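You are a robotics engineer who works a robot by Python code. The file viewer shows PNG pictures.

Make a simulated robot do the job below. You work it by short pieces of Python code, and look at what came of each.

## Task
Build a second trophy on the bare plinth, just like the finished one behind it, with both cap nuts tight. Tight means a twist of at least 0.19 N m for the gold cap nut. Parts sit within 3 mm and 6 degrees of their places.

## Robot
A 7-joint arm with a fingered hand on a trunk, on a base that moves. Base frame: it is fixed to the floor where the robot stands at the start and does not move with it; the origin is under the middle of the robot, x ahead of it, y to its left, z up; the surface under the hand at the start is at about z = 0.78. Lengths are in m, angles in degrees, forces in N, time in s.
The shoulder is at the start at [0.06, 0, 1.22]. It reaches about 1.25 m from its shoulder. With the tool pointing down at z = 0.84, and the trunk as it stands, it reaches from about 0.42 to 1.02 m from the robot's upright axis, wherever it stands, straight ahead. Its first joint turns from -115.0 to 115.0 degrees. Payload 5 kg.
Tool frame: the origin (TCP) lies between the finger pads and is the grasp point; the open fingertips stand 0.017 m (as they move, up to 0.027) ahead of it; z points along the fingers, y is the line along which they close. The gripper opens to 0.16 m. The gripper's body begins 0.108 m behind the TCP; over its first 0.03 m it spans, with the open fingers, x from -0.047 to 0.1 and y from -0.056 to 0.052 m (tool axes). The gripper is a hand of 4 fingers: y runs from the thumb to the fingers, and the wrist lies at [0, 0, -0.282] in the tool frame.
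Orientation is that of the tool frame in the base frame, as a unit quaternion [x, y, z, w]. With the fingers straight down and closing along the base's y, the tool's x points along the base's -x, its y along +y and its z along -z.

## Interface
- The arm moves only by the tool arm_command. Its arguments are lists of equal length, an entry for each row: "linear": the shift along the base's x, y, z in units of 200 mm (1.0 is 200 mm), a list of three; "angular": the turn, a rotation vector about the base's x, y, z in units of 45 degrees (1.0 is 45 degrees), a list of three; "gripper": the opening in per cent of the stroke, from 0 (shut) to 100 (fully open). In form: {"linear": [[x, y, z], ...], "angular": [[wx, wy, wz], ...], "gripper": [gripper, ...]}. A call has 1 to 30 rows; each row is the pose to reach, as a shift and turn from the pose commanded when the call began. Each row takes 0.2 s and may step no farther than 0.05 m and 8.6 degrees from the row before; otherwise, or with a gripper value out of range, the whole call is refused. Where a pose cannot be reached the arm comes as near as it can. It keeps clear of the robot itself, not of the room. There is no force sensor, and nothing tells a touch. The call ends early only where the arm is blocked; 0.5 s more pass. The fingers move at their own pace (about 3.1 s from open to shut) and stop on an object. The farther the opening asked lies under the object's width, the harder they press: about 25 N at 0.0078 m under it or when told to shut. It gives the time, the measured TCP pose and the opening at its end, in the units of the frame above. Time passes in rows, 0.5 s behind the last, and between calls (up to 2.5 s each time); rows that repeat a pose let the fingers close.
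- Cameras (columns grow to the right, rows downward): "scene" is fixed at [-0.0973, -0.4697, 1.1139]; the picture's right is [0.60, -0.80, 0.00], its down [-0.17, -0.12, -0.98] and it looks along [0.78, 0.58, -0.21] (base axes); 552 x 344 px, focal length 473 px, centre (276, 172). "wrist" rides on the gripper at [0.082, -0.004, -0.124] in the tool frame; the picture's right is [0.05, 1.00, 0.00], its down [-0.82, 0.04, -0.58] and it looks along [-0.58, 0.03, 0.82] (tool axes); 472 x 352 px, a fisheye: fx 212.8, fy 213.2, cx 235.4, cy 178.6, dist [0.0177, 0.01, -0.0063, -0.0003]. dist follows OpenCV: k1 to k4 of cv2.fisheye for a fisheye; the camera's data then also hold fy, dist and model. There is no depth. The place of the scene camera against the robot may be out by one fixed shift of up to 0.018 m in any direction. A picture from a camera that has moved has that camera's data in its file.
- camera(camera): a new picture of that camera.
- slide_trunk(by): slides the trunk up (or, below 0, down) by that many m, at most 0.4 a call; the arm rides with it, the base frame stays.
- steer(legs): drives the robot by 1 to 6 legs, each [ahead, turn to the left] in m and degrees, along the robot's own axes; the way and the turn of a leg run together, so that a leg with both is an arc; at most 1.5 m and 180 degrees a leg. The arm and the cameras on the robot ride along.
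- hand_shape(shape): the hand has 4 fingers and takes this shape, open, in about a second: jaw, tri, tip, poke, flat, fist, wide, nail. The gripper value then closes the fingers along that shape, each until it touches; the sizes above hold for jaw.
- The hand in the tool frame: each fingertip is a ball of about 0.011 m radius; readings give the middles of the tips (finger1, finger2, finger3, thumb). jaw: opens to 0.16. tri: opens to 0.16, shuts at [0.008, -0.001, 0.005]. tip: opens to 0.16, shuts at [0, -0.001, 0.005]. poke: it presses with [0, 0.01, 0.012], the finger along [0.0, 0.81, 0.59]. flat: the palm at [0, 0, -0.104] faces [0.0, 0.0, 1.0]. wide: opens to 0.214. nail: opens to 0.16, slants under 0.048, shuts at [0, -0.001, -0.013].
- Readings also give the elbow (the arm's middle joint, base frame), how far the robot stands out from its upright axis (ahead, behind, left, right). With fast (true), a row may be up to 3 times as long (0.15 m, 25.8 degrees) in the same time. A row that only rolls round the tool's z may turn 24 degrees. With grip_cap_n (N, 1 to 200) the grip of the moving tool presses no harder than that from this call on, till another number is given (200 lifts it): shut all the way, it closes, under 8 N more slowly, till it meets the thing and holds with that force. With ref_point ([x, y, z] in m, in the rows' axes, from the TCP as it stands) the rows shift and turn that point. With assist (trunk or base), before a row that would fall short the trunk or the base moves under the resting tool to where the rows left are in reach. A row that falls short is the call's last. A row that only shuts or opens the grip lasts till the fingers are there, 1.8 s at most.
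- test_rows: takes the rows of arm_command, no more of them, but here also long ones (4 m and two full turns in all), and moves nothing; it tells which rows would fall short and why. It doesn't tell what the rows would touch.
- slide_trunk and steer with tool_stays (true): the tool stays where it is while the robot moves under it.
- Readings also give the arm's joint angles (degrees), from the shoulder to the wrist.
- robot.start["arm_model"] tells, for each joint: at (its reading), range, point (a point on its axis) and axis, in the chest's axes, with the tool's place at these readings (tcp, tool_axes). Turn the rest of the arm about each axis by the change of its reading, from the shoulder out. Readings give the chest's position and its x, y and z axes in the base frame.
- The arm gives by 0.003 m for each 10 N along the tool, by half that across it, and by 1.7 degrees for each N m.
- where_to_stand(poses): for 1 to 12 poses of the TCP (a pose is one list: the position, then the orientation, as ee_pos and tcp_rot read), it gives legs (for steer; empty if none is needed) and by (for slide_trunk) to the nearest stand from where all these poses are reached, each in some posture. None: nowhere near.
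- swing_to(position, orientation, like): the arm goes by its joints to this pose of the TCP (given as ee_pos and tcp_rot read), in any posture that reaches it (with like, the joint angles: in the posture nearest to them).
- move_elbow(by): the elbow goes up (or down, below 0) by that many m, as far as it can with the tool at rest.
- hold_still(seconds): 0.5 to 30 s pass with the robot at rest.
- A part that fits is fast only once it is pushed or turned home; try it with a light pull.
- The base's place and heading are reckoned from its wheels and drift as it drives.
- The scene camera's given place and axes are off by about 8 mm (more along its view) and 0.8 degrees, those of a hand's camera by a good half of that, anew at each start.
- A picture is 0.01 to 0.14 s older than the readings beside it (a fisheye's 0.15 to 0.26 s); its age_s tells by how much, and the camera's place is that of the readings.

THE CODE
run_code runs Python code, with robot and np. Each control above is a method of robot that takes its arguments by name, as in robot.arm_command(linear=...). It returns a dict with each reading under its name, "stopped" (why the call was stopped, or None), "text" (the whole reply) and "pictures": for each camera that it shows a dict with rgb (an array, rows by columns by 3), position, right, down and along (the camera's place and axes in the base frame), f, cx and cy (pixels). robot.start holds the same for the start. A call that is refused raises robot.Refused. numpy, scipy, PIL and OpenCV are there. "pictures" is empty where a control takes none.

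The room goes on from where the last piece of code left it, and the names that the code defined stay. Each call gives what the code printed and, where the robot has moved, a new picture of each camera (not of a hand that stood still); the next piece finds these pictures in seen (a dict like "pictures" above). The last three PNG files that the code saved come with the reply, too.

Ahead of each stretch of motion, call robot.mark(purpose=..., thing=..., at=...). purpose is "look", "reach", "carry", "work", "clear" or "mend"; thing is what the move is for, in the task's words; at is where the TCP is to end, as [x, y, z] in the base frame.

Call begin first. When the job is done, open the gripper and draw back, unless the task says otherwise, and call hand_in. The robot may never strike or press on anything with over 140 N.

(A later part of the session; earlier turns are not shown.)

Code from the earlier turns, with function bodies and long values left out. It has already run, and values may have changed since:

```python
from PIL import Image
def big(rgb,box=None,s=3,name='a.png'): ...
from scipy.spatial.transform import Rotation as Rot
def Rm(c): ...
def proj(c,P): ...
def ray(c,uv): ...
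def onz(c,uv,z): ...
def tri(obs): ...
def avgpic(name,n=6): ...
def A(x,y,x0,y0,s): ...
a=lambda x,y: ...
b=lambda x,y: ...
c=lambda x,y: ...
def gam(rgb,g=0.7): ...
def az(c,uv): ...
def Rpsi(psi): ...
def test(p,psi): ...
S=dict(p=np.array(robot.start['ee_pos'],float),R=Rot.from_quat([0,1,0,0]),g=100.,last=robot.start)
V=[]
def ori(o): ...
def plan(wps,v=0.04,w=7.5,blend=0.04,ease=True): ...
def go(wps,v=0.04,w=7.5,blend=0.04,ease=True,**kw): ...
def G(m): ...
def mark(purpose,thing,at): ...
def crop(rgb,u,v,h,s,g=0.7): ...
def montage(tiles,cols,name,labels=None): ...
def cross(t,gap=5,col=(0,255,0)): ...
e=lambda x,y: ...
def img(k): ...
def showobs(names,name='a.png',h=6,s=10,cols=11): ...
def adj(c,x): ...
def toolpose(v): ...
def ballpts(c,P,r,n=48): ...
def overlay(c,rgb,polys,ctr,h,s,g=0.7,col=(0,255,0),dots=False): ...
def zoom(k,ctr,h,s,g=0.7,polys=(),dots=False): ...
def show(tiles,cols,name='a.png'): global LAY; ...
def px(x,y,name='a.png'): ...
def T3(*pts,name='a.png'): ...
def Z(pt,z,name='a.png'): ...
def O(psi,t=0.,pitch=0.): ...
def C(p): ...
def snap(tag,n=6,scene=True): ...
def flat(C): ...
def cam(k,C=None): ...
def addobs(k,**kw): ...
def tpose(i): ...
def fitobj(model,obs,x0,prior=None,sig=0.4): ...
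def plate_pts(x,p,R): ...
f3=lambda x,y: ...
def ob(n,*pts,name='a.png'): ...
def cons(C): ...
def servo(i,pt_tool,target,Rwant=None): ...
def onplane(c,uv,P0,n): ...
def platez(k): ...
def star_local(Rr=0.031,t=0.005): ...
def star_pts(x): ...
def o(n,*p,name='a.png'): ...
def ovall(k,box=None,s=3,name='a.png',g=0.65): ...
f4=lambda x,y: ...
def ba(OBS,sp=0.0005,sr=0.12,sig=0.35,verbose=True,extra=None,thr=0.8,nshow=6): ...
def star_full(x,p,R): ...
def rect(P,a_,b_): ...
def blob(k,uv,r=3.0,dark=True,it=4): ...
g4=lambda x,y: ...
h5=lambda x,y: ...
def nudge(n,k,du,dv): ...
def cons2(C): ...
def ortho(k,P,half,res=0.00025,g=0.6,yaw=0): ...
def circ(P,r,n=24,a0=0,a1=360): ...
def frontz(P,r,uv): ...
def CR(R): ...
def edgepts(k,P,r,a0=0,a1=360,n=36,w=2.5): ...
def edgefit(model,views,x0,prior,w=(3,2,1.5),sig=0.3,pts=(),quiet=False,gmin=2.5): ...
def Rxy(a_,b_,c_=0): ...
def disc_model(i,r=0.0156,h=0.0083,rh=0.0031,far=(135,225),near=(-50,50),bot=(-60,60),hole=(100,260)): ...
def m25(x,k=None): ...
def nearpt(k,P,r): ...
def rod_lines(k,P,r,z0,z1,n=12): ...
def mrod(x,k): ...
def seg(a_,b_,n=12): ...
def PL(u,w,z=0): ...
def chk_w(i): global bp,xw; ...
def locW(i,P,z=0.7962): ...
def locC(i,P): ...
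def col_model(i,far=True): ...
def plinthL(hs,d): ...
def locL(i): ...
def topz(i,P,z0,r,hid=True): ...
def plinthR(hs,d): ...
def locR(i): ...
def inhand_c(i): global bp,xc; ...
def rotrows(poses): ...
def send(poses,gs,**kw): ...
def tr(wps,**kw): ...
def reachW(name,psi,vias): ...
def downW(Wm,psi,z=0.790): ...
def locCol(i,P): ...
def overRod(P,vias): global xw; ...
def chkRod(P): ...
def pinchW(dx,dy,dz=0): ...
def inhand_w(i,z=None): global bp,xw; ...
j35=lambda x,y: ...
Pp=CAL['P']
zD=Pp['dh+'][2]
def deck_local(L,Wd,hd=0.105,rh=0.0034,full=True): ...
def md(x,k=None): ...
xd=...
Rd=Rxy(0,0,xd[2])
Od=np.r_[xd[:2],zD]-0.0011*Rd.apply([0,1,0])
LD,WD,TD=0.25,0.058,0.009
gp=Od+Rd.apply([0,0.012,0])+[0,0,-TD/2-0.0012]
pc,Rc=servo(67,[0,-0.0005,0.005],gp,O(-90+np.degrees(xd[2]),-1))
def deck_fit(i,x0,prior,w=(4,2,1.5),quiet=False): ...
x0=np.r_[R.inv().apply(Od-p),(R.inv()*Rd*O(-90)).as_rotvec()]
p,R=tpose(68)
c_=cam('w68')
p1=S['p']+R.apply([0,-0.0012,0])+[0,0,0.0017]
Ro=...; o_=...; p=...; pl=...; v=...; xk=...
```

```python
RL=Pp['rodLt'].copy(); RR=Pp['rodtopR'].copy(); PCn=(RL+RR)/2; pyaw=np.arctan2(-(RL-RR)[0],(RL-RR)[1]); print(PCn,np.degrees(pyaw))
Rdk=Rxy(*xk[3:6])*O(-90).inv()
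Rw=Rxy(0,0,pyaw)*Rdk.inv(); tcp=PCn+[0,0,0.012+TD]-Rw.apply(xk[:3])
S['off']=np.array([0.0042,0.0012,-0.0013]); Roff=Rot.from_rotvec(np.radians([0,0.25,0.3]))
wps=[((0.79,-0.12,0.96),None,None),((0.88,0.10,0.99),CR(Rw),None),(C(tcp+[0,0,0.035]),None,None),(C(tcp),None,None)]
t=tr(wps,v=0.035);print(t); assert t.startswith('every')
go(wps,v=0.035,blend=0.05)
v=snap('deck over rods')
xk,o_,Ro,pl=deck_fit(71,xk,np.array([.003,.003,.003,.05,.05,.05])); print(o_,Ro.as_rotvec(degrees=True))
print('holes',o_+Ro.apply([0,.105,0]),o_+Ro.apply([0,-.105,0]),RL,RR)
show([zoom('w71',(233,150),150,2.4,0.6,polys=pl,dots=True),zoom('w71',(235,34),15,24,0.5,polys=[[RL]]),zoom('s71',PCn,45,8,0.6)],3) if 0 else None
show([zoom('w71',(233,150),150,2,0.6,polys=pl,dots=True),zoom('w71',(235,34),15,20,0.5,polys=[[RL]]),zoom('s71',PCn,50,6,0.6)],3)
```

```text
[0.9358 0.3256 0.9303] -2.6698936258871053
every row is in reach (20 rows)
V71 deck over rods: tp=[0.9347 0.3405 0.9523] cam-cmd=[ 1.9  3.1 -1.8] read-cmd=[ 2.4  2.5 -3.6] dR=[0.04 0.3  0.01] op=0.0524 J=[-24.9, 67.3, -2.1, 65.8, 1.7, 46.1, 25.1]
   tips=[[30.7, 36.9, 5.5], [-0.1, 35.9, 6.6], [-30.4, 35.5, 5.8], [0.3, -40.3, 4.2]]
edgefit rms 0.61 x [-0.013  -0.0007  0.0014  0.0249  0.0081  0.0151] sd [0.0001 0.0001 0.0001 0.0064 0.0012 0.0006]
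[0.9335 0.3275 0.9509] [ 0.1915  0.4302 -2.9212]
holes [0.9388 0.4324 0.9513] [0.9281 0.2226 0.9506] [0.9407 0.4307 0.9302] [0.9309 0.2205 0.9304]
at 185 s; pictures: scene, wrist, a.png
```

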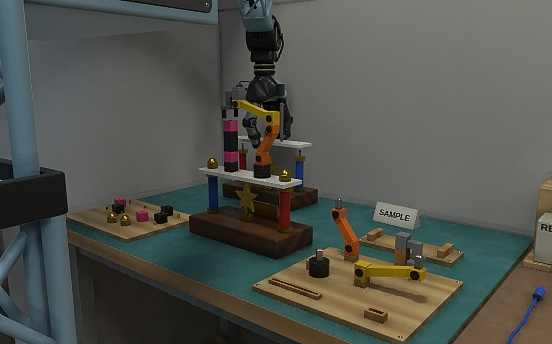

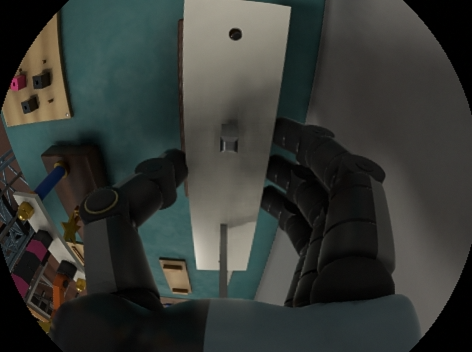

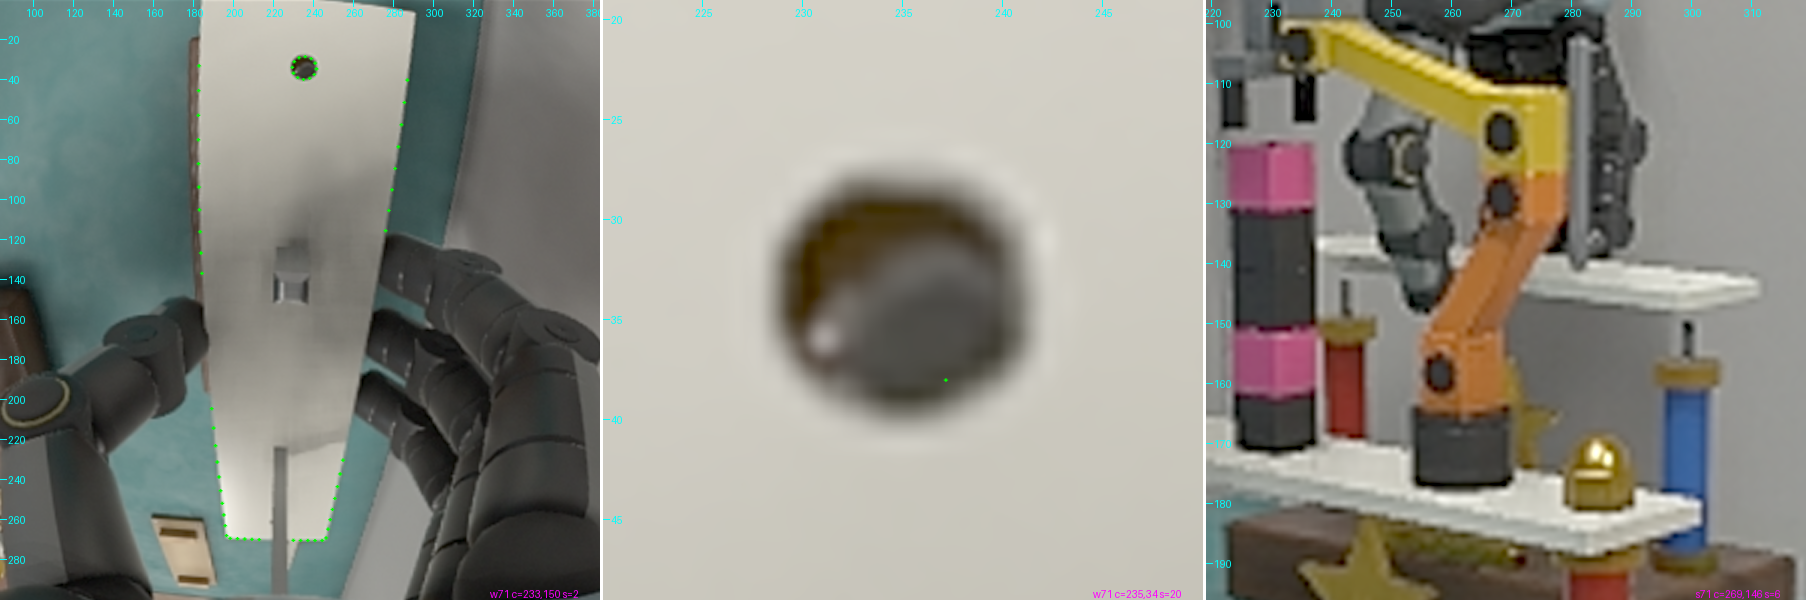

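```python
def front_edge(i,w0=-0.11,w1=0.12):
    k='w%d'%i
    m=lambda x,k:[PCn*[1,1,0]+[0,0,0.8175]+Rxy(0,0,x[1]).apply(seg([x[0],w0,0],[x[0],w1,0],30))]
    x=edgefit(m,[k],np.array([-0.0635,pyaw]),np.array([.003,.02]),w=(3,1.5),quiet=True); return x,m(x,k)
for i in(9,15,18,19,20,21): x,_=front_edge(i,0.0,0.115); print(i,x[0].round(4),np.degrees(x[1]).round(2))
x,pl2=front_edge(71,0.0,0.115); print(x[0],np.degrees(x[1]))
print('rod L',onz(cam('w71'),(236.7,35.7),RL[2]))
c_=cam('s'); print('scene deck corners',proj(c_,[o_+Ro.apply([a_*WD/2,-.125,0]) for a_ in(-1,1)]))
show([zoom('w71',(185,100),100,3.5,0.5,polys=pl2,dots=True),zoom('s71',(300,148),14,25,0.6,polys=[[o_+Ro.apply([a_*WD/2,-.125,z])] for a_ in(-1,1) for z in(0,-TD)]+[[RR],[o_+Ro.apply([0,-.105,0])]],dots=True)],2)
```

```text
9 -0.0629 -1.51
15 -0.0624 -1.13
18 -0.0627 -2.61
19 -0.0625 -2.66
20 -0.0615 -1.48
21 -0.063 -2.66
-0.05903127159204624 0.43015072858323083
rod L [0.9403 0.4322 0.9302]
scene deck corners [[297.5897 144.3576]
 [310.6563 142.179 ]]
at 185 s; pictures: a.png
```

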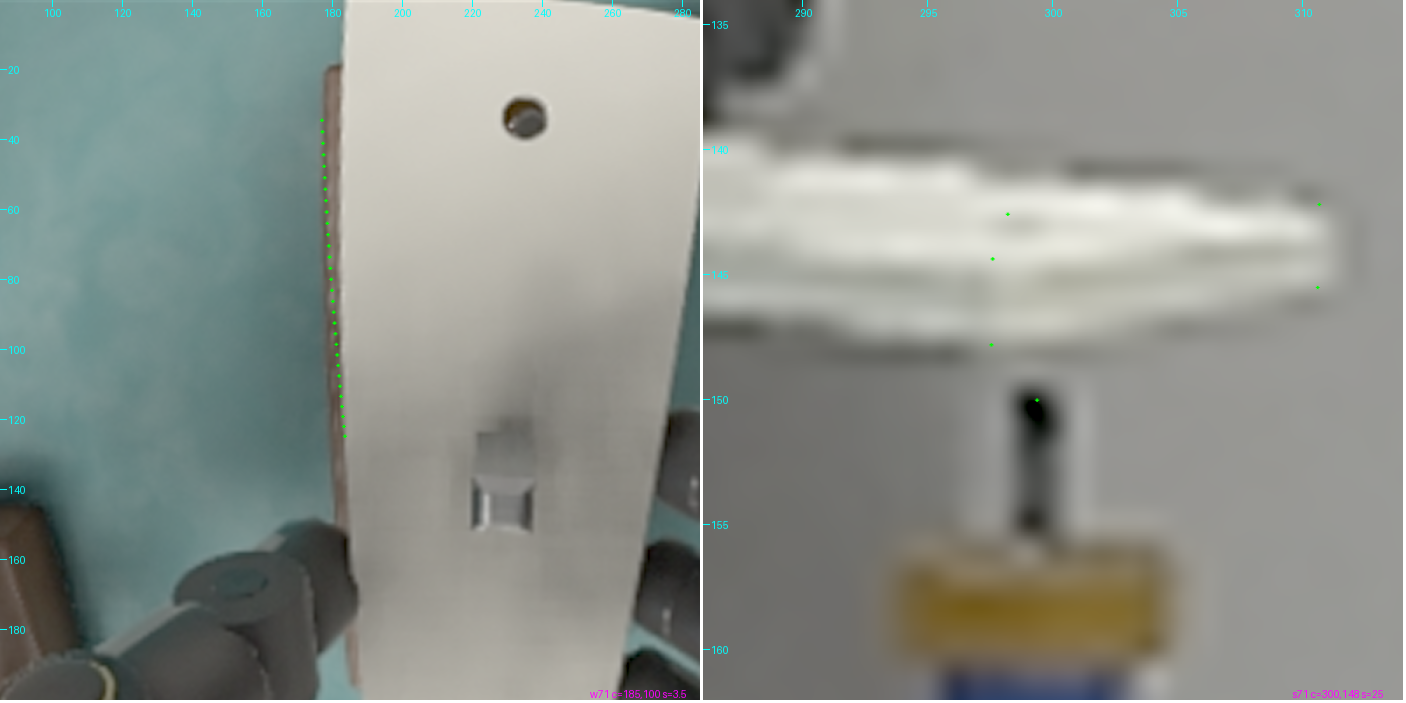

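```python
def front_edge(i,x0):
    k='w%d'%i
    m=lambda x,k:[PCn*[1,1,0]+[0,0,0.8175]+Rxy(0,0,x[1]).apply(seg([x[0],-0.04,0],[x[0],0.118,0],40))]
    x=edgefit(m,[k],np.array(x0),np.array([.003,.02]),w=(1.2,1.0),quiet=True); return x,m(x,k)
print([Rxy(0,0,-pyaw).apply(onz(cam('w71'),u,0.8175)-PCn)[:2].round(4) for u in[(177.3,25),(177.6,70),(178.8,110),(181,148)]])
x,_=front_edge(71,[-0.0635,pyaw]); print(x[0],np.degrees(x[1]))
Rc=Rot.from_rotvec(np.radians([-0.15,-0.3,0.18]))*S['R']; p=S['p']+[0.0012,-0.0002,-0.008]
send([(p+[0,0,0.003],Rc),(p,Rc)],[0,0])
v=snap('deck at tips')
xk,o_,Ro,pl=deck_fit(72,xk,np.array([.003,.003,.003,.05,.05,.05])); print(o_,Ro.as_rotvec(degrees=True))
print('holes',o_+Ro.apply([0,.105,0]),o_+Ro.apply([0,-.105,0]))
show([zoom('w72',(235,34),14,25,0.5,polys=[[RL],([o_+Ro.apply([0,.105,0])*1+[0,0,RL[2]-o_[2]]],(255,0,0))]),zoom('s72',(300,148),14,25,0.8)],2)
```

```text
[array([-0.065 ,  0.1229]), array([-0.0645,  0.0684]), array([-0.0644,  0.017 ]), array([-0.0644, -0.0382])]
-0.06458702549837206 -3.5991801108727834
V72 deck at tips: tp=[0.936  0.3387 0.9433] cam-cmd=[ 2.1  1.6 -2.7] read-cmd=[ 3.1  2.  -3.5] dR=[-0.09  0.33  0.35] op=0.0524 J=[-25.0, 68.0, -2.3, 65.4, 1.4, 45.6, 24.9]
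   tips=[[30.7, 36.9, 5.5], [-0.1, 35.9, 6.6], [-30.4, 35.5, 5.8], [0.3, -40.3, 4.2]]
edgefit rms 0.65 x [-0.0129 -0.0007  0.0014  0.026   0.0077  0.0152] sd [0.0001 0.0001 0.0001 0.0064 0.0012 0.0006]
[0.9349 0.3259 0.9421] [-0.1087  0.2272 -2.4073]
holes [0.9394 0.4308 0.9419] [0.9305 0.2209 0.9423]
at 186 s; pictures: scene, wrist, a.png
```

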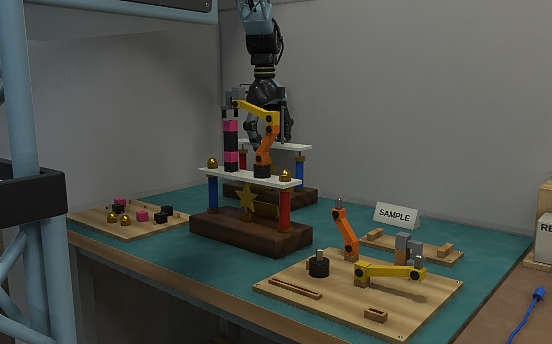

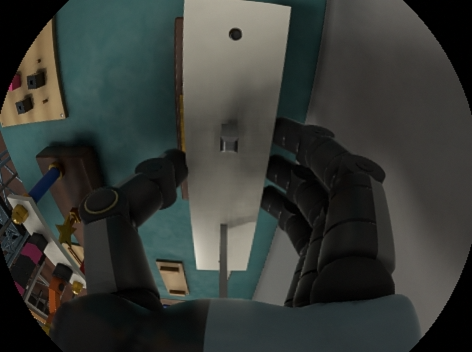

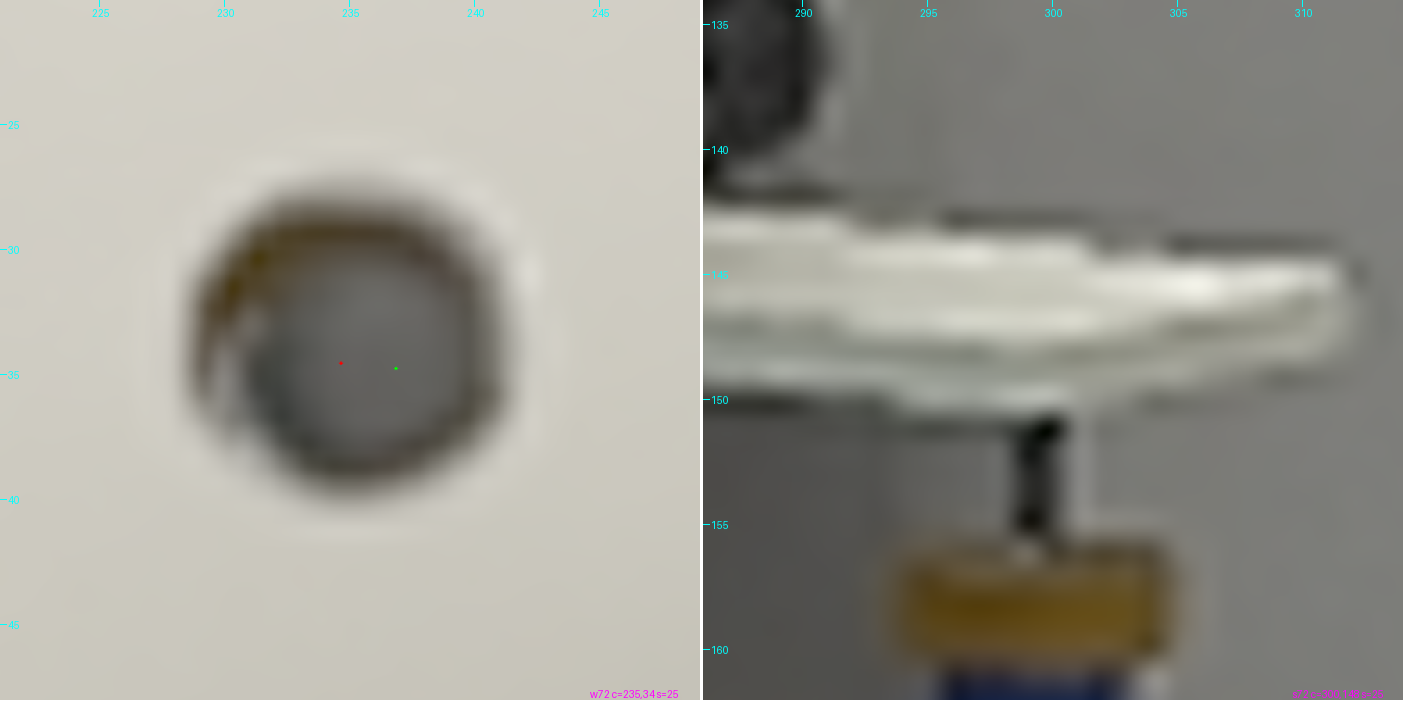

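```python
Rc=Rot.from_rotvec(np.radians([0,0,-0.1]))*S['R']; p=S['p']+[0.0005,0,0]
send([(p+[0,0,z],Rc) for z in(-0.001,-0.003,-0.006,-0.009,-0.012)],[0]*5)
v=snap('deck on rods')
xk,o_,Ro,pl=deck_fit(73,xk,np.array([.003,.003,.003,.05,.05,.05])); print(o_,Ro.as_rotvec(degrees=True))
show([zoom('w73',(235,34),14,20,0.5),zoom('w73',(221,260),14,20,0.7),zoom('s73',(275,148),40,7,0.8)],3)
```

```text
V73 deck on rods: tp=[0.9369 0.3381 0.9321] cam-cmd=[ 2.5  1.  -2. ] read-cmd=[ 3.3  1.3 -2. ] dR=[-0.13  0.25  0.33] op=0.0524 J=[-25.0, 69.2, -2.3, 64.5, 1.4, 45.3, 25.0]
   tips=[[30.7, 36.9, 5.5], [-0.1, 35.9, 6.6], [-30.4, 35.5, 5.8], [0.3, -40.3, 4.2]]
edgefit rms 0.76 x [-0.0127 -0.0009  0.0013  0.024   0.006   0.0179] sd [0.0001 0.0001 0.0001 0.0065 0.0013 0.0006]
[0.9357 0.3255 0.9309] [-0.241   0.0294 -2.6869]
at 187 s; pictures: scene, wrist, a.png
```

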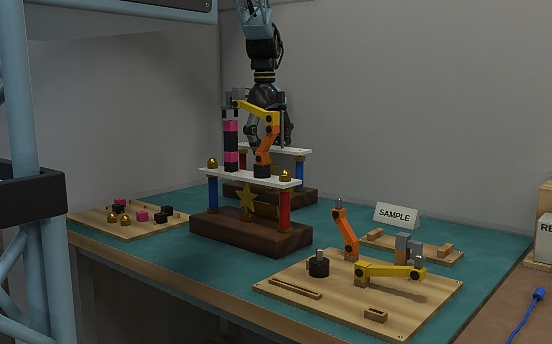

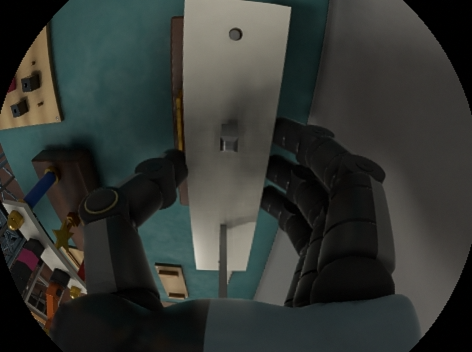

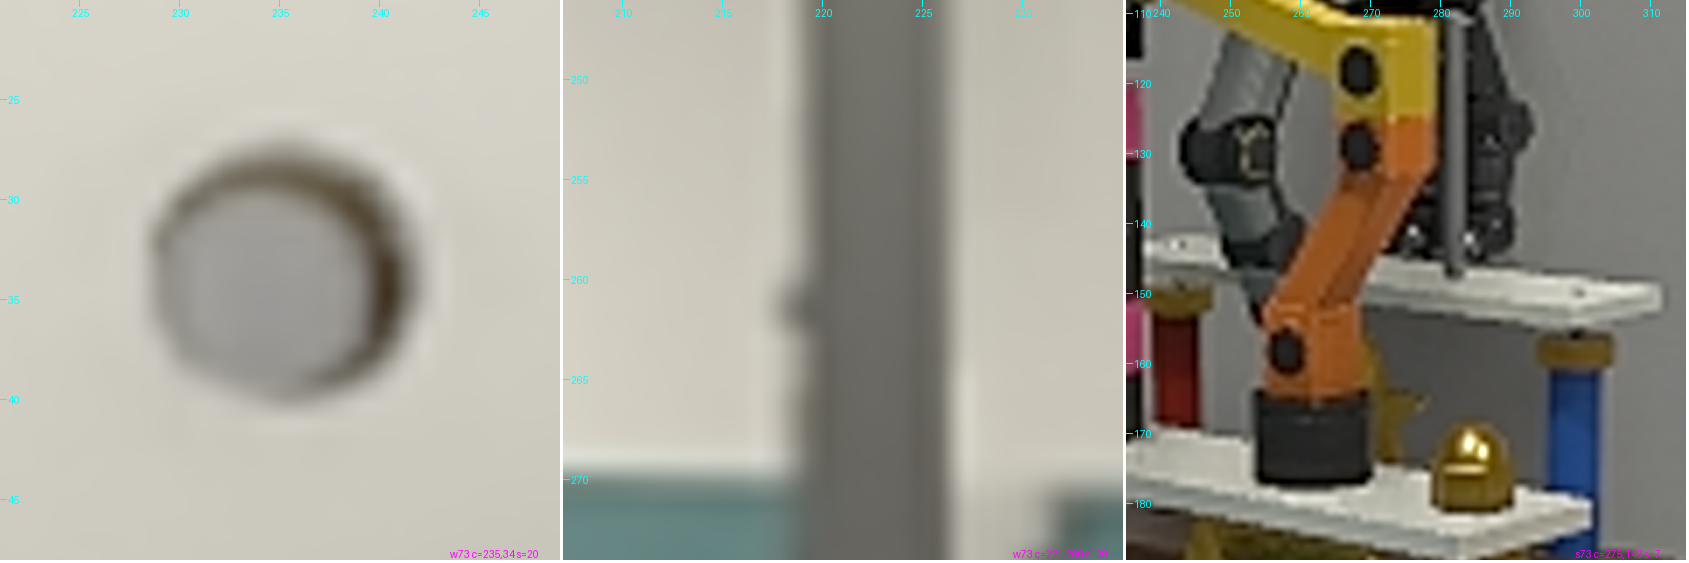

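```python
p=S['p']+[-0.0003,0,0]
send([(p+[0,0,z],S['R']) for z in(-0.004,-0.008,-0.011,-0.0125)],[0]*4)
print(S['last']['ee_pos'],S['p'])
mark('clear','white deck',(0.935,0.35,1.0))
p=S['p'].copy()
send([(p,S['R']),(p,S['R']),(p+[0,0,0.001],S['R']),(p+[0,0,0.01],S['R']),(p+[0,0.002,0.035],S['R']),(p+[0,0.008,0.065],S['R']),(p+[0,0.015,0.085],S['R'])],[G(g) for g in(0.06,0.07,0.076,0.078,0.078,0.078,0.078)])
v=snap('deck left')
p,R=tpose(74); o0=np.r_[PCn[:2],0.9205]
xk,o_,Ro,pl=deck_fit(74,np.r_[R.inv().apply(o0-p),(R.inv()*Rxy(0,0,pyaw)*O(-90)).as_rotvec()],np.array([.003,.003,.003,.02,.02,.02])); print(o_,Ro.as_rotvec(degrees=True))
show([zoom('w74',(233,120),120,3,0.6,polys=pl,dots=True),zoom('s74',(275,155),45,8,0.7)],2)
montage([ortho('w34',[0.5206,0.4725,0.799],0.025,0.0001),ortho('w63',[0.5206,0.4725,0.799],0.025,0.0001),ortho('w23',[0.5251,0.4312,0.799],0.025,0.0001)],3,'b.png')
```

```text
[0.9373, 0.3403, 0.923] [0.9341 0.3372 0.9215]
V74 deck left: tp=[0.936  0.3537 1.0047] cam-cmd=[ 1.8  1.6 -1.8] read-cmd=[ 1.9  2.3 -0.4] dR=[-0.22  0.14  0.35] op=0.0769 J=[-26.2, 63.6, -2.5, 65.8, 1.4, 49.5, 25.9]
   tips=[[30.0, 48.6, 6.1], [0.2, 49.1, 5.5], [-30.0, 49.0, 5.7], [-0.3, -50.5, 3.3]]
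edgefit rms 0.75 x [-0.0267 -0.0016  0.0827  0.0187  0.0147  0.0184] sd [0.0002 0.0001 0.0003 0.0086 0.0028 0.0008]
[0.9357 0.326  0.9223] [ 0.1632 -0.3946 -2.6846]
at 191 s; pictures: scene, wrist, a.png, b.png
```

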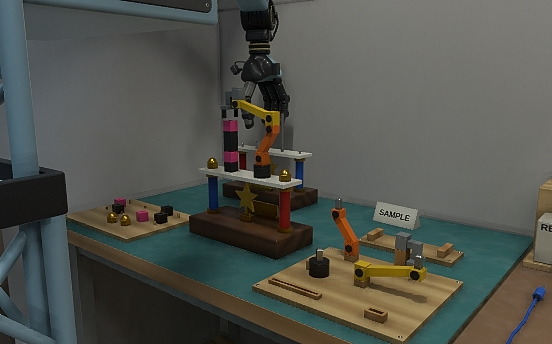

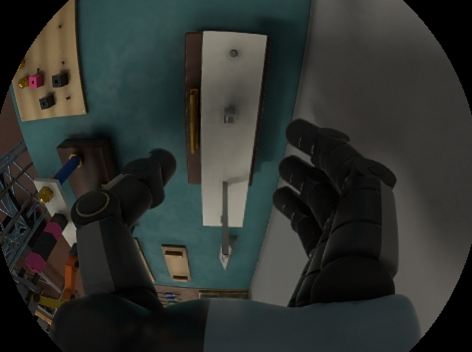

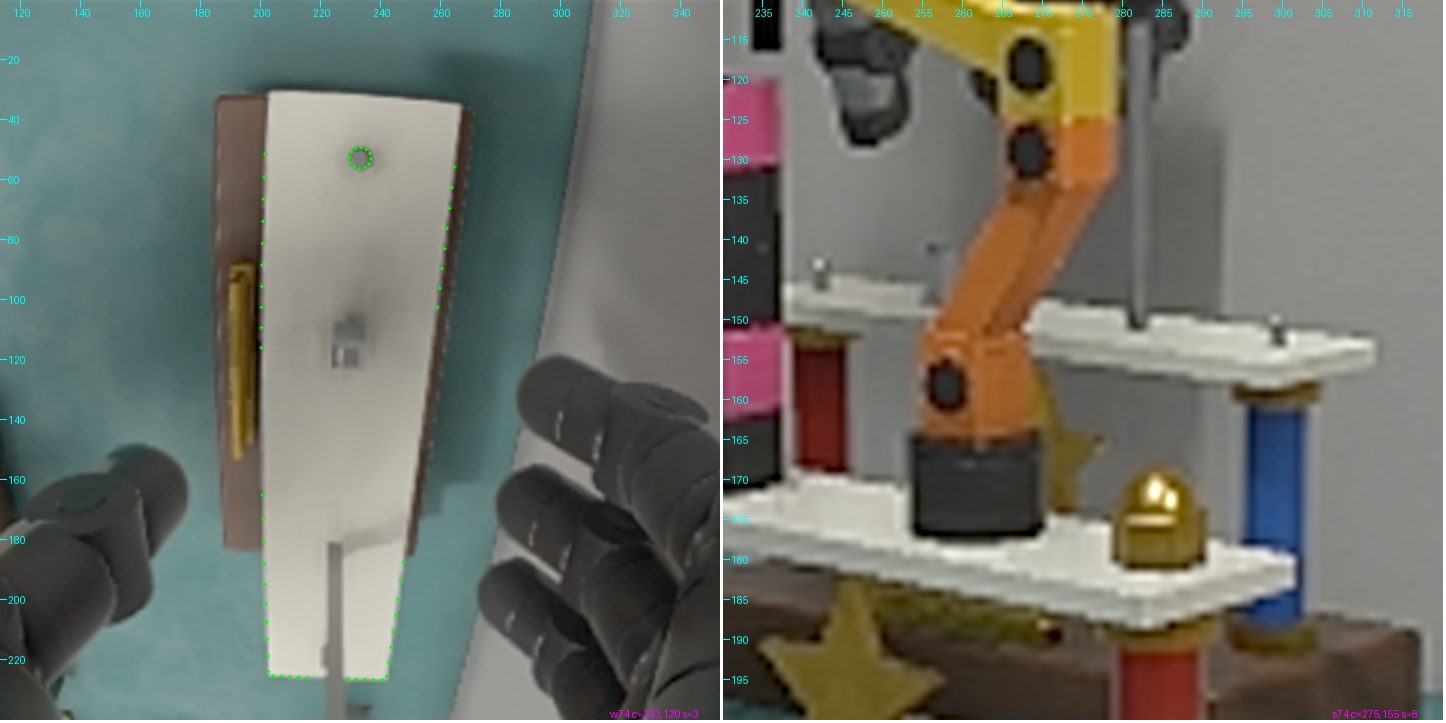

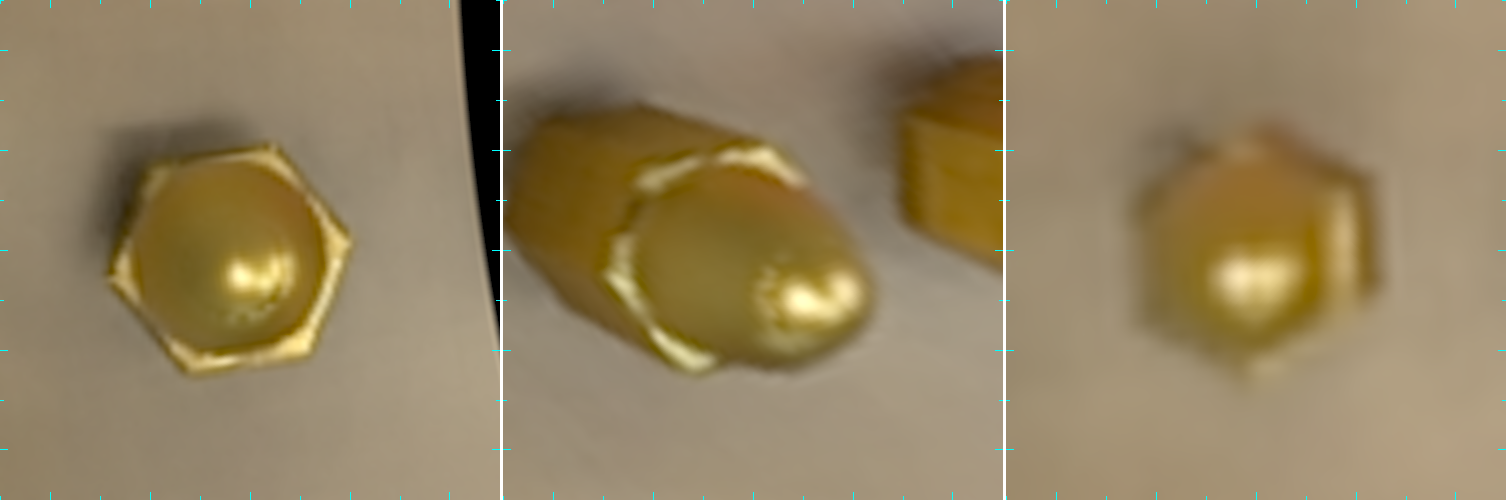

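```python
zT=0.7878; zDk=0.9218
NB=np.array([0.5199,0.4742,zT]); NA=np.array([0.525,0.4308,zT])
S['off']=np.array([0.003,0.001,-0.0015]); Roff=Rot.from_rotvec(np.radians([-0.1,-0.2,0.25]))
Rw=O(84); tcp=NB+[0,0,0.034]
wps=[((0.89,0.42,1.04),CR(O(-55)),G(0.06)),((0.72,0.47,1.0),CR(O(20)),G(0.04)),(C(tcp+[0.003,0,0.08]),CR(Rw),G(0.034)),(C(tcp),None,G(0.034))]
t=tr(wps,w=8.3);print(t); assert t.startswith('every')
mark('reach','gold cap nut',NB+[0,0,0.02])
go(wps,w=8.3,blend=0.05)
v=snap('above nut B')
show([zoom('w75',(228,150),70,5,0.6),zoom('s75',v['tp']+[0,0,0.0],35,10,0.6)],2)
```

```text
every row is in reach (25 rows)
V75 above nut B: tp=[0.5219 0.4747 0.8209] cam-cmd=[ 5.   1.5 -2.4] read-cmd=[ 2.7  1.3 -1.6] dR=[-0.21 -0.28 -0.19] op=0.0368 J=[-38.9, 65.4, 16.7, 105.2, -56.6, 18.4, -72.4]
   tips=[[30.3, 27.6, 5.4], [0.5, 28.2, 6.2], [-30.7, 28.5, 6.0], [1.0, -30.1, 4.3]]
at 197 s; pictures: scene, wrist, a.png
```

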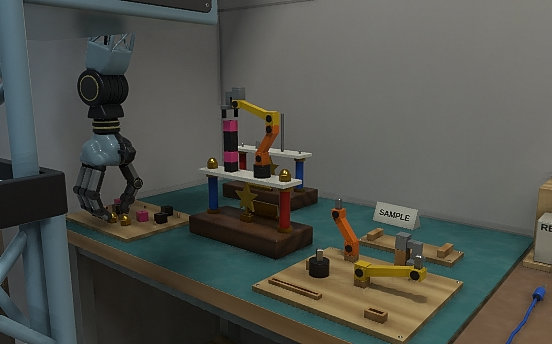

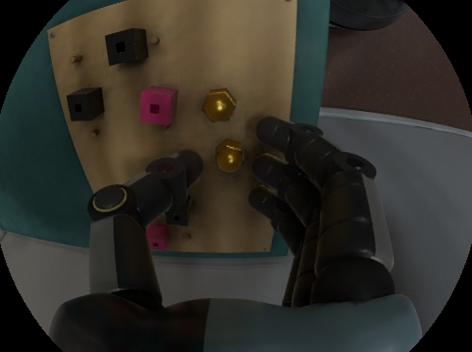

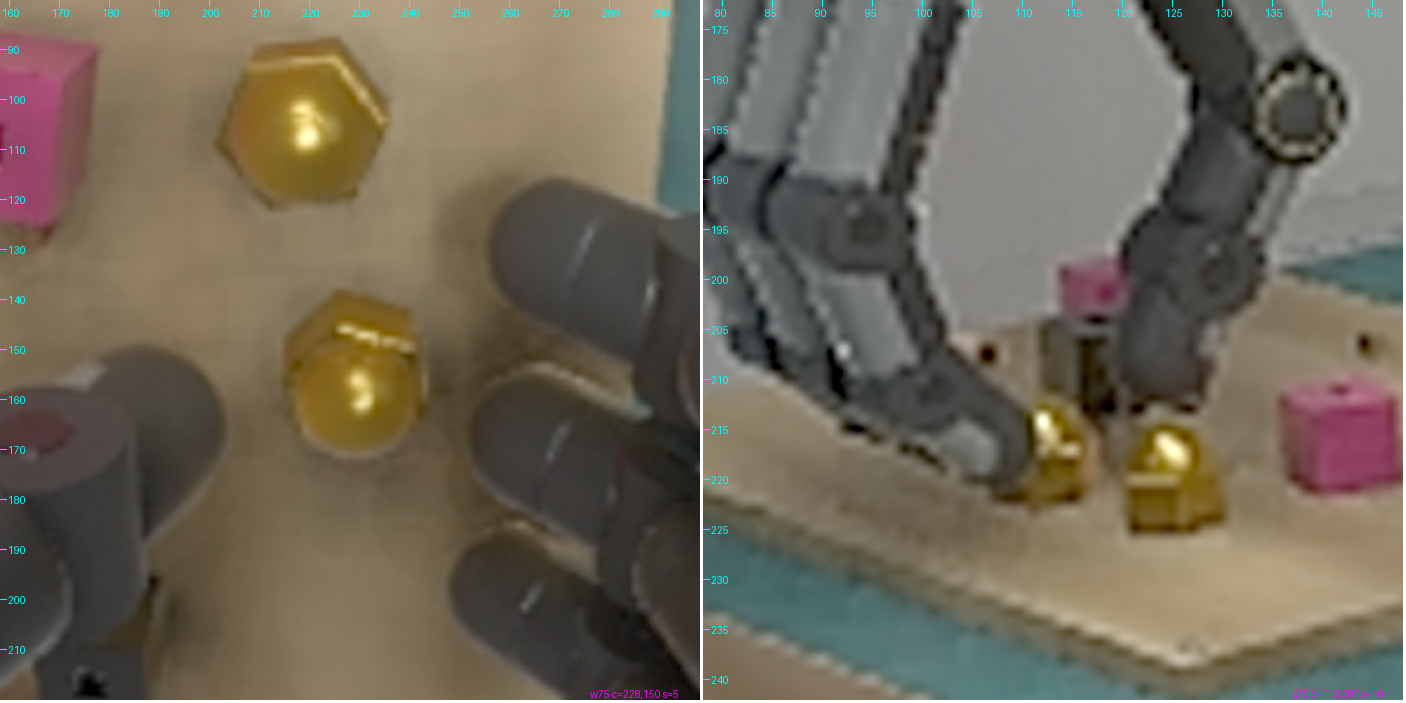

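```python
def nut_edges(k,P,Ro,rh=0.0123,hh=0.0114,rs=0.0098,hs=0.0135,dome=(95,265),nb=True):
    c_=cam(k); cp=Ro.inv().apply(c_['position']-P); L=[]
    for j in range(6):
        a0,a1=np.radians([60*j,60*j+60]); am=(a0+a1)/2; n=np.array([np.cos(am),np.sin(am),0])
        A0=rh*np.array([np.cos(a0),np.sin(a0),0]);A1=rh*np.array([np.cos(a1),np.sin(a1),0])
        vis=n@cp[:3]/np.linalg.norm(cp[:2])
        if vis>NV[0]: L+=[seg(A0*.85+A1*.15,A0*.15+A1*.85,5)]
    L=[P+Ro.apply(l) for l in L]
    Q=P+Ro.apply([0,0,hs]); d=Q-c_['position']; D=np.linalg.norm(d); d/=D; up=Ro.apply([0,0,1]); u=-(up-d*(up@d)); u/=np.linalg.norm(u); s_=np.cross(d,u)
    t=np.radians(np.linspace(*dome,14)); rr=rs*np.sqrt(1-(rs/D)**2)
    return L+[Q-d*rs*rs/D+rr*(np.outer(np.cos(t),u)+np.outer(np.sin(t),s_))]
NV=[0.35]
def nut_edges(k,P,Ro,faces,rh=0.0123,rs=0.0098,hs=0.0135,dome=(125,235)):
    c_=cam(k); L=[]
    for j in faces:
        a0,a1=np.radians([60*j,60*j+60]); A0=rh*np.array([np.cos(a0),np.sin(a0),0]);A1=rh*np.array([np.cos(a1),np.sin(a1),0])
        L.append(P+Ro.apply(seg(A0*.85+A1*.15,A0*.15+A1*.85,6)))
    Q=P+Ro.apply([0,0,hs]); d=Q-c_['position']; D=np.linalg.norm(d); d/=D; up=Ro.apply([0,0,1]); u=-(up-d*(up@d)); u/=np.linalg.norm(u); s_=np.cross(d,u)
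    t=np.radians(np.linspace(*dome,14)); rr=rs*np.sqrt(1-(rs/D)**2)
    return L+[Q-d*rs*rs/D+rr*(np.outer(np.cos(t),u)+np.outer(np.sin(t),s_))]
def vfaces(k,P,Ro,th=0.3):
    cp=Ro.inv().apply(cam(k)['position']-P); cp=cp[:2]/np.linalg.norm(cp[:2])
    return [j for j in range(6) if np.cos(np.radians(60*j+30))*cp[0]+np.sin(np.radians(60*j+30))*cp[1]>th]
ND=[0.0123,0.0098,0.0135]
def locN(i,P,yaw,free=False,w=(4,2,1.5)):
    k='w%d'%i; fs=vfaces(k,P,Rxy(0,0,np.radians(yaw)))
    m=lambda x,k=k:nut_edges(k,np.r_[x[:2],P[2]],Rxy(0,0,x[2]),fs,*x[3:6])
    x=edgefit(m,[k],np.r_[P[:2],np.radians(yaw),ND],np.r_[.003,.003,.2,[.001 if free else 1e-5]*3],w=w); return np.r_[x[:2],P[2]],np.degrees(x[2]),m(x),x[3:]
NBm,yB,pl,dd=locN(75,NB,-82.5,True); NAm,yA,pl2,dd2=locN(75,NA,-3,True); print(NBm,yB,NAm,yA)
p,R=tpose(75); c_=cam('s'); n=R.apply([1,0,0]); print(R.inv().apply(NBm-p))
print('thumb end',R.inv().apply(onplane(c_,(123.5,213.3),p,n)-p),'finger1 end',R.inv().apply(onplane(c_,(109,221.8),p+0.03*n,n)-p),'nutA base',frontz(NAm,0.011,(124.5,225.6)))
for nm,u in dict(thumb_j=(129.3,198.7),thumb_k=(137.5,183)).items(): print(nm,R.inv().apply(onplane(c_,u,p+0.014*n,n)-p))
for nm,u in dict(f_j=(101.5,210.5),f_k=(94,194.5)).items(): print(nm,R.inv().apply(onplane(c_,u,p+0.042*n,n)-p))
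show([zoom('w75',(224,130),50,7,0.6,polys=pl+pl2,dots=True)],1)
```

```text
edgefit rms 0.53 x [ 0.5206  0.4743 -1.4114  0.0124  0.0103  0.0135] sd [0.0001 0.0005 0.0265 0.0005 0.0004 0.0008]
edgefit rms 1.16 x [ 0.5255  0.4326 -0.4057  0.0119  0.0101  0.0135] sd [0.0002 0.0003 0.0328 0.0004 0.0004 0.0009]
[0.5206 0.4743 0.7878] -80.8694535924932 [0.5255 0.4326 0.7878] -23.242247176436184
[0.0005 0.0013 0.0331]
thumb end [-0.     -0.0268  0.0202] finger1 end [0.03   0.0263 0.023 ] nutA base 0.7868443220165395
thumb_j [ 0.014  -0.0369 -0.0166]
thumb_k [ 0.014  -0.0611 -0.051 ]
f_j [ 0.042   0.0477 -0.0107]
f_k [ 0.042   0.0619 -0.05  ]
at 197 s; pictures: a.png
```

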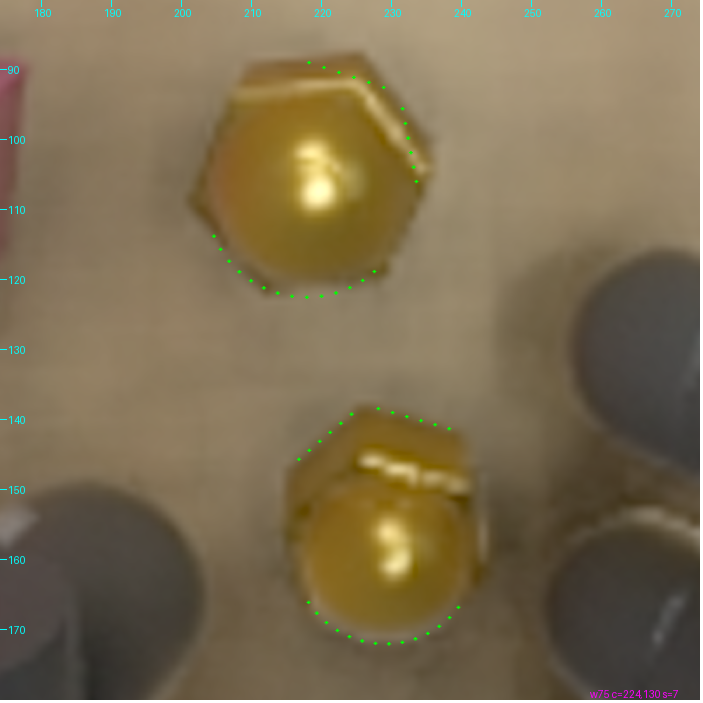

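```python
ND=[0.0123,0.0102,0.0135]
pc,Rc=servo(75,[0,-0.0003,0],[NBm[0],NBm[1],0.8088],O(85))
send([(pc+[0,0,0.005],Rc),(pc+[0,0,0.001],Rc),(pc,Rc)],[G(0.033),G(0.031),G(0.031)])
v=snap('at nut B'); NBm,yB,pl,_=locN(76,NBm,yB); p,R=tpose(76); print(R.inv().apply(NBm-p))
show([zoom('w76',(228,150),50,7,0.6,polys=pl,dots=True),zoom('s76',(114,215),17.5,20,0.6)],2)
```

```text
V76 at nut B: tp=[0.5195 0.4745 0.8096] cam-cmd=[ 4.2  1.7 -1.7] read-cmd=[ 3.1  2.2 -1.1] dR=[-0.02 -0.11 -0.07] op=0.0304 J=[-39.0, 66.6, 16.3, 104.7, -57.6, 17.4, -73.1]
   tips=[[29.8, 25.1, 6.4], [-0.2, 26.9, 5.0], [-30.5, 26.0, 6.5], [-0.4, -26.1, 2.6]]
edgefit rms 0.80 x [ 0.5208  0.4737 -1.4086  0.0123  0.0102  0.0135] sd [0.0001 0.0001 0.029  0.     0.     0.    ]
[ 0.0008 -0.0015  0.0217]
at 198 s; pictures: scene, wrist, a.png
```

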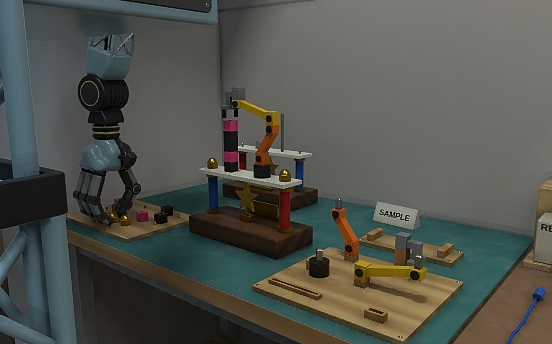

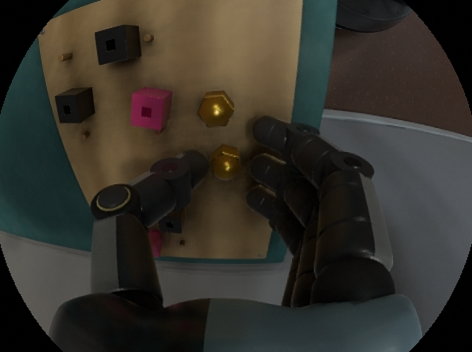

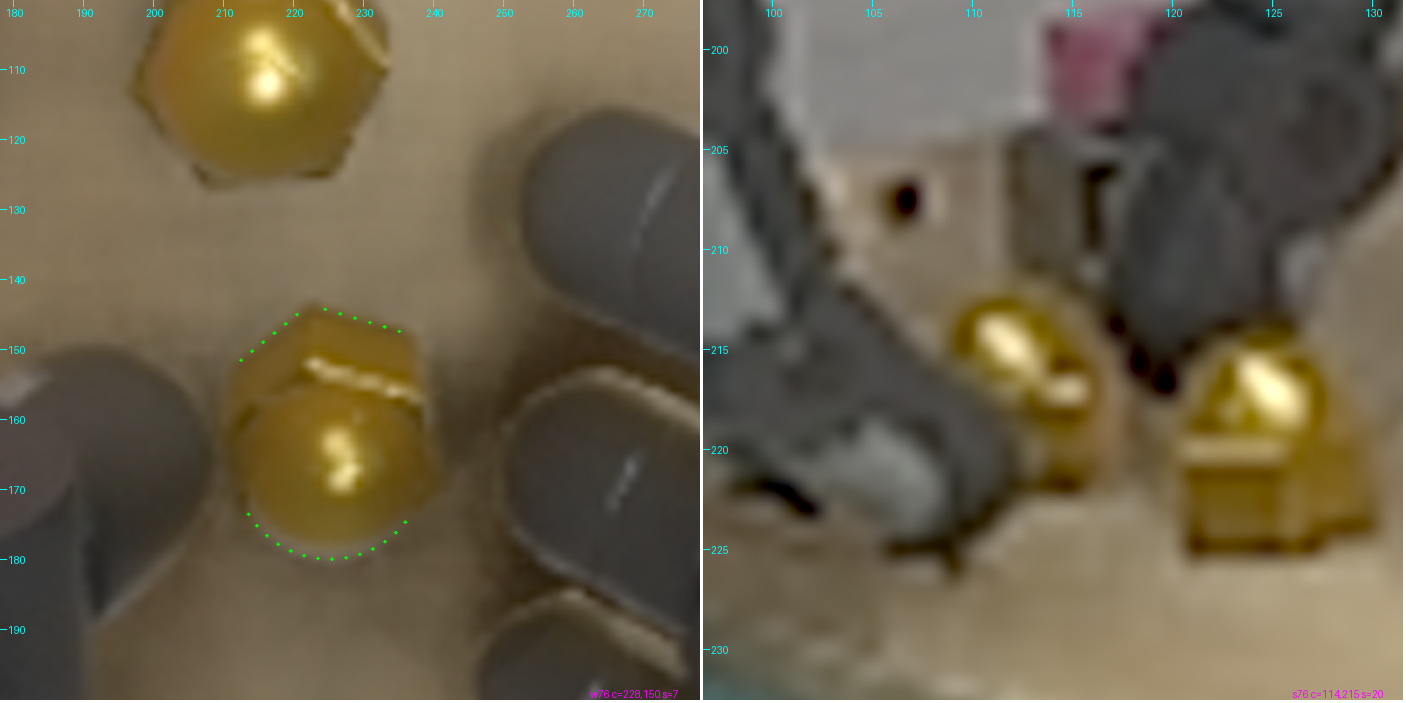

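```python
p1=S['p']+R.apply([0.0005,-0.0022,0])+[0,0,0.0002]
send([(p1,S['R']),(p1,S['R'])],[G(0.027),G(0.012)],grip_cap_n=10)
print(S['last']['opening'],S['last']['fingertips'])
mark('carry','gold cap nut',(0.9407,0.4307,0.945))
p=S['p'].copy()
send([(p+[0,0,z],S['R']) for z in(0.003,0.010,0.02,0.035)],[S['g']]*4)
v=snap('nut B lifted')
def inhand_n(i,x0,w=(4,2,1.5),pz=0.002):
    """x: nut bottom centre in tool frame, tilt x,y and turn"""
    k='w%d'%i; p,R=tpose(i); F=Rot.from_euler('x',180,degrees=True)
    pose=lambda x:(p+R.apply(x[:3]),R*Rxy(x[3],x[4])*Rxy(0,0,x[5])*F)
    fs=vfaces(k,*pose(x0)); m=lambda x,k=k:nut_edges(k,*pose(x),fs,*ND)
    x=edgefit(m,[k],x0,np.array([.003,.003,pz,.1,.1,.3]),w=w); return x,pose(x),m(x)
p76,R76=tpose(76); F=Rot.from_euler('x',180,degrees=True); t0=(R76.inv()*Rxy(0,0,np.radians(yB))*F.inv()).as_rotvec(); print(t0)
xn,(Pn,Rn),pl=inhand_n(77,np.array([0.0003,0.0005,0.0217,0,0,t0[2]])); print(np.degrees(xn[3:]))
show([zoom('w77',(228,160),35,10,0.6,polys=pl,dots=True),zoom('s77',v['tp']-[0,0,.01],17.5,20,0.6)],2)
```

```text
0.0178 [[0.0297, 0.0156, 0.005], [-0.0005, 0.0233, 0.007], [-0.0306, 0.0164, 0.0043], [-0.0005, -0.0191, 0.0027]]
V77 nut B lifted: tp=[0.5211 0.4746 0.846 ] cam-cmd=[ 3.7  2.5 -0.4] read-cmd=[ 2.6  2.3 -0.9] dR=[ 0.16 -0.18  0.05] op=0.0166 J=[-37.1, 63.1, 18.6, 107.0, -56.4, 19.6, -74.6]
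   tips=[[29.5, 13.8, 4.5], [-0.5, 23.3, 7.0], [-30.3, 14.4, 4.6], [-0.5, -19.1, 2.7]]
[ 0.0029  0.0034 -0.2475]
edgefit rms 0.61 x [-0.0015  0.0021  0.0213  0.1244 -0.148  -0.1838] sd [0.0007 0.0002 0.0017 0.0225 0.0364 0.0263]
[  7.1296  -8.478  -10.5285]
at 200 s; pictures: scene, wrist, a.png
```

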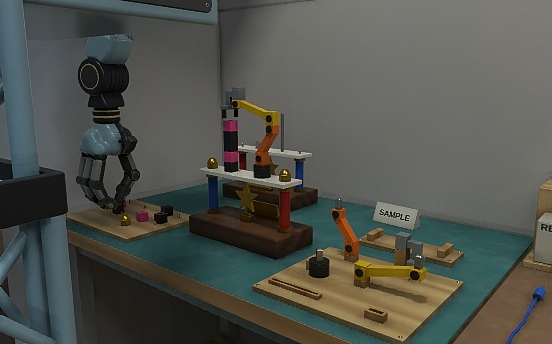

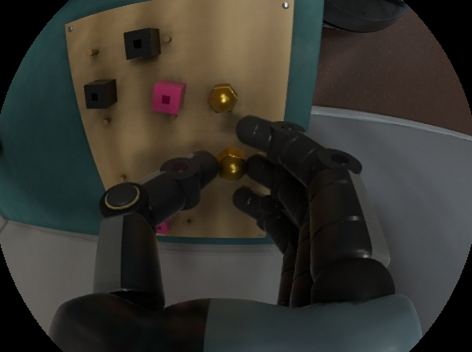

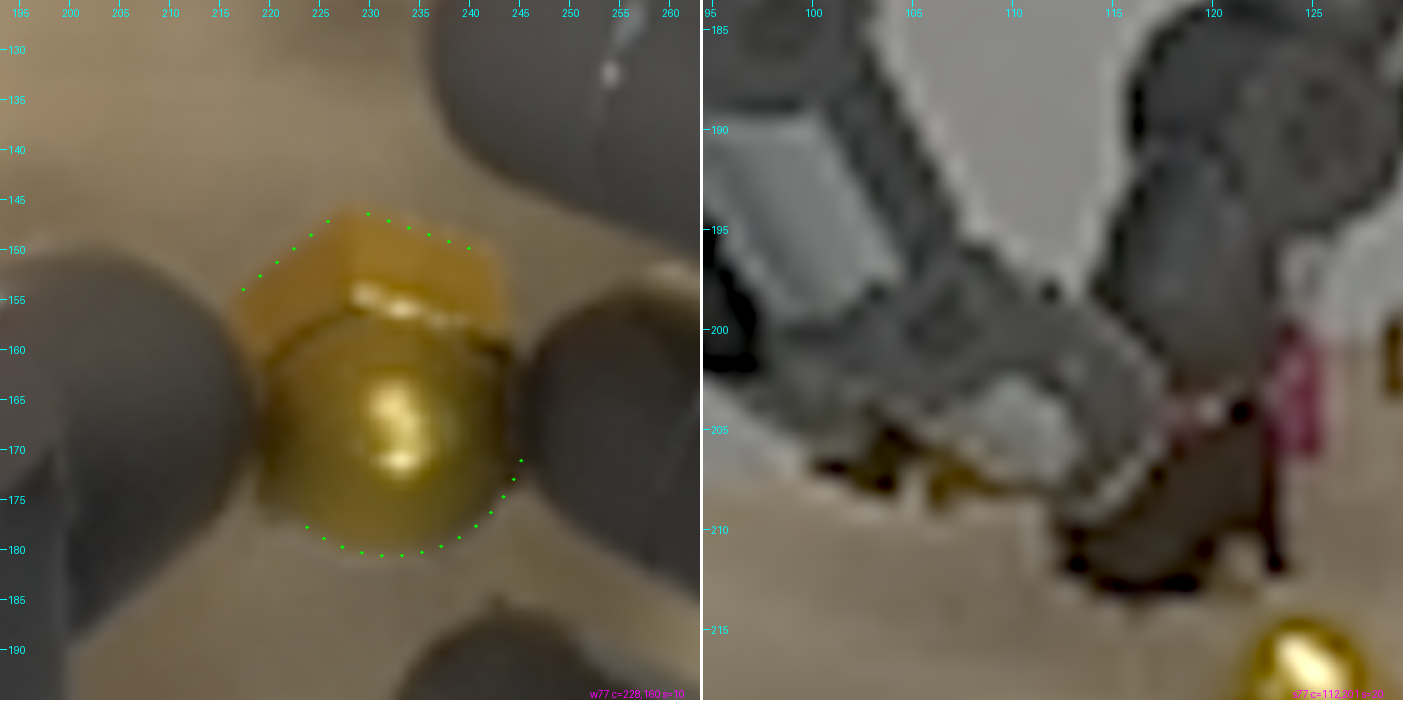

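```python
import inspect
print(sorted([k for k in V if isinstance(k,int)])[-5:])
t=[zoom('w76',(232,160),40,10),zoom('w77',(232,160),40,10)]
show(t,2)
Image.fromarray(np.array(img('w77')).astype(np.uint8)).resize((1416,1056),Image.LANCZOS).save('b.png')
```

```text
[]
at 200 s; pictures: a.png, b.png
```

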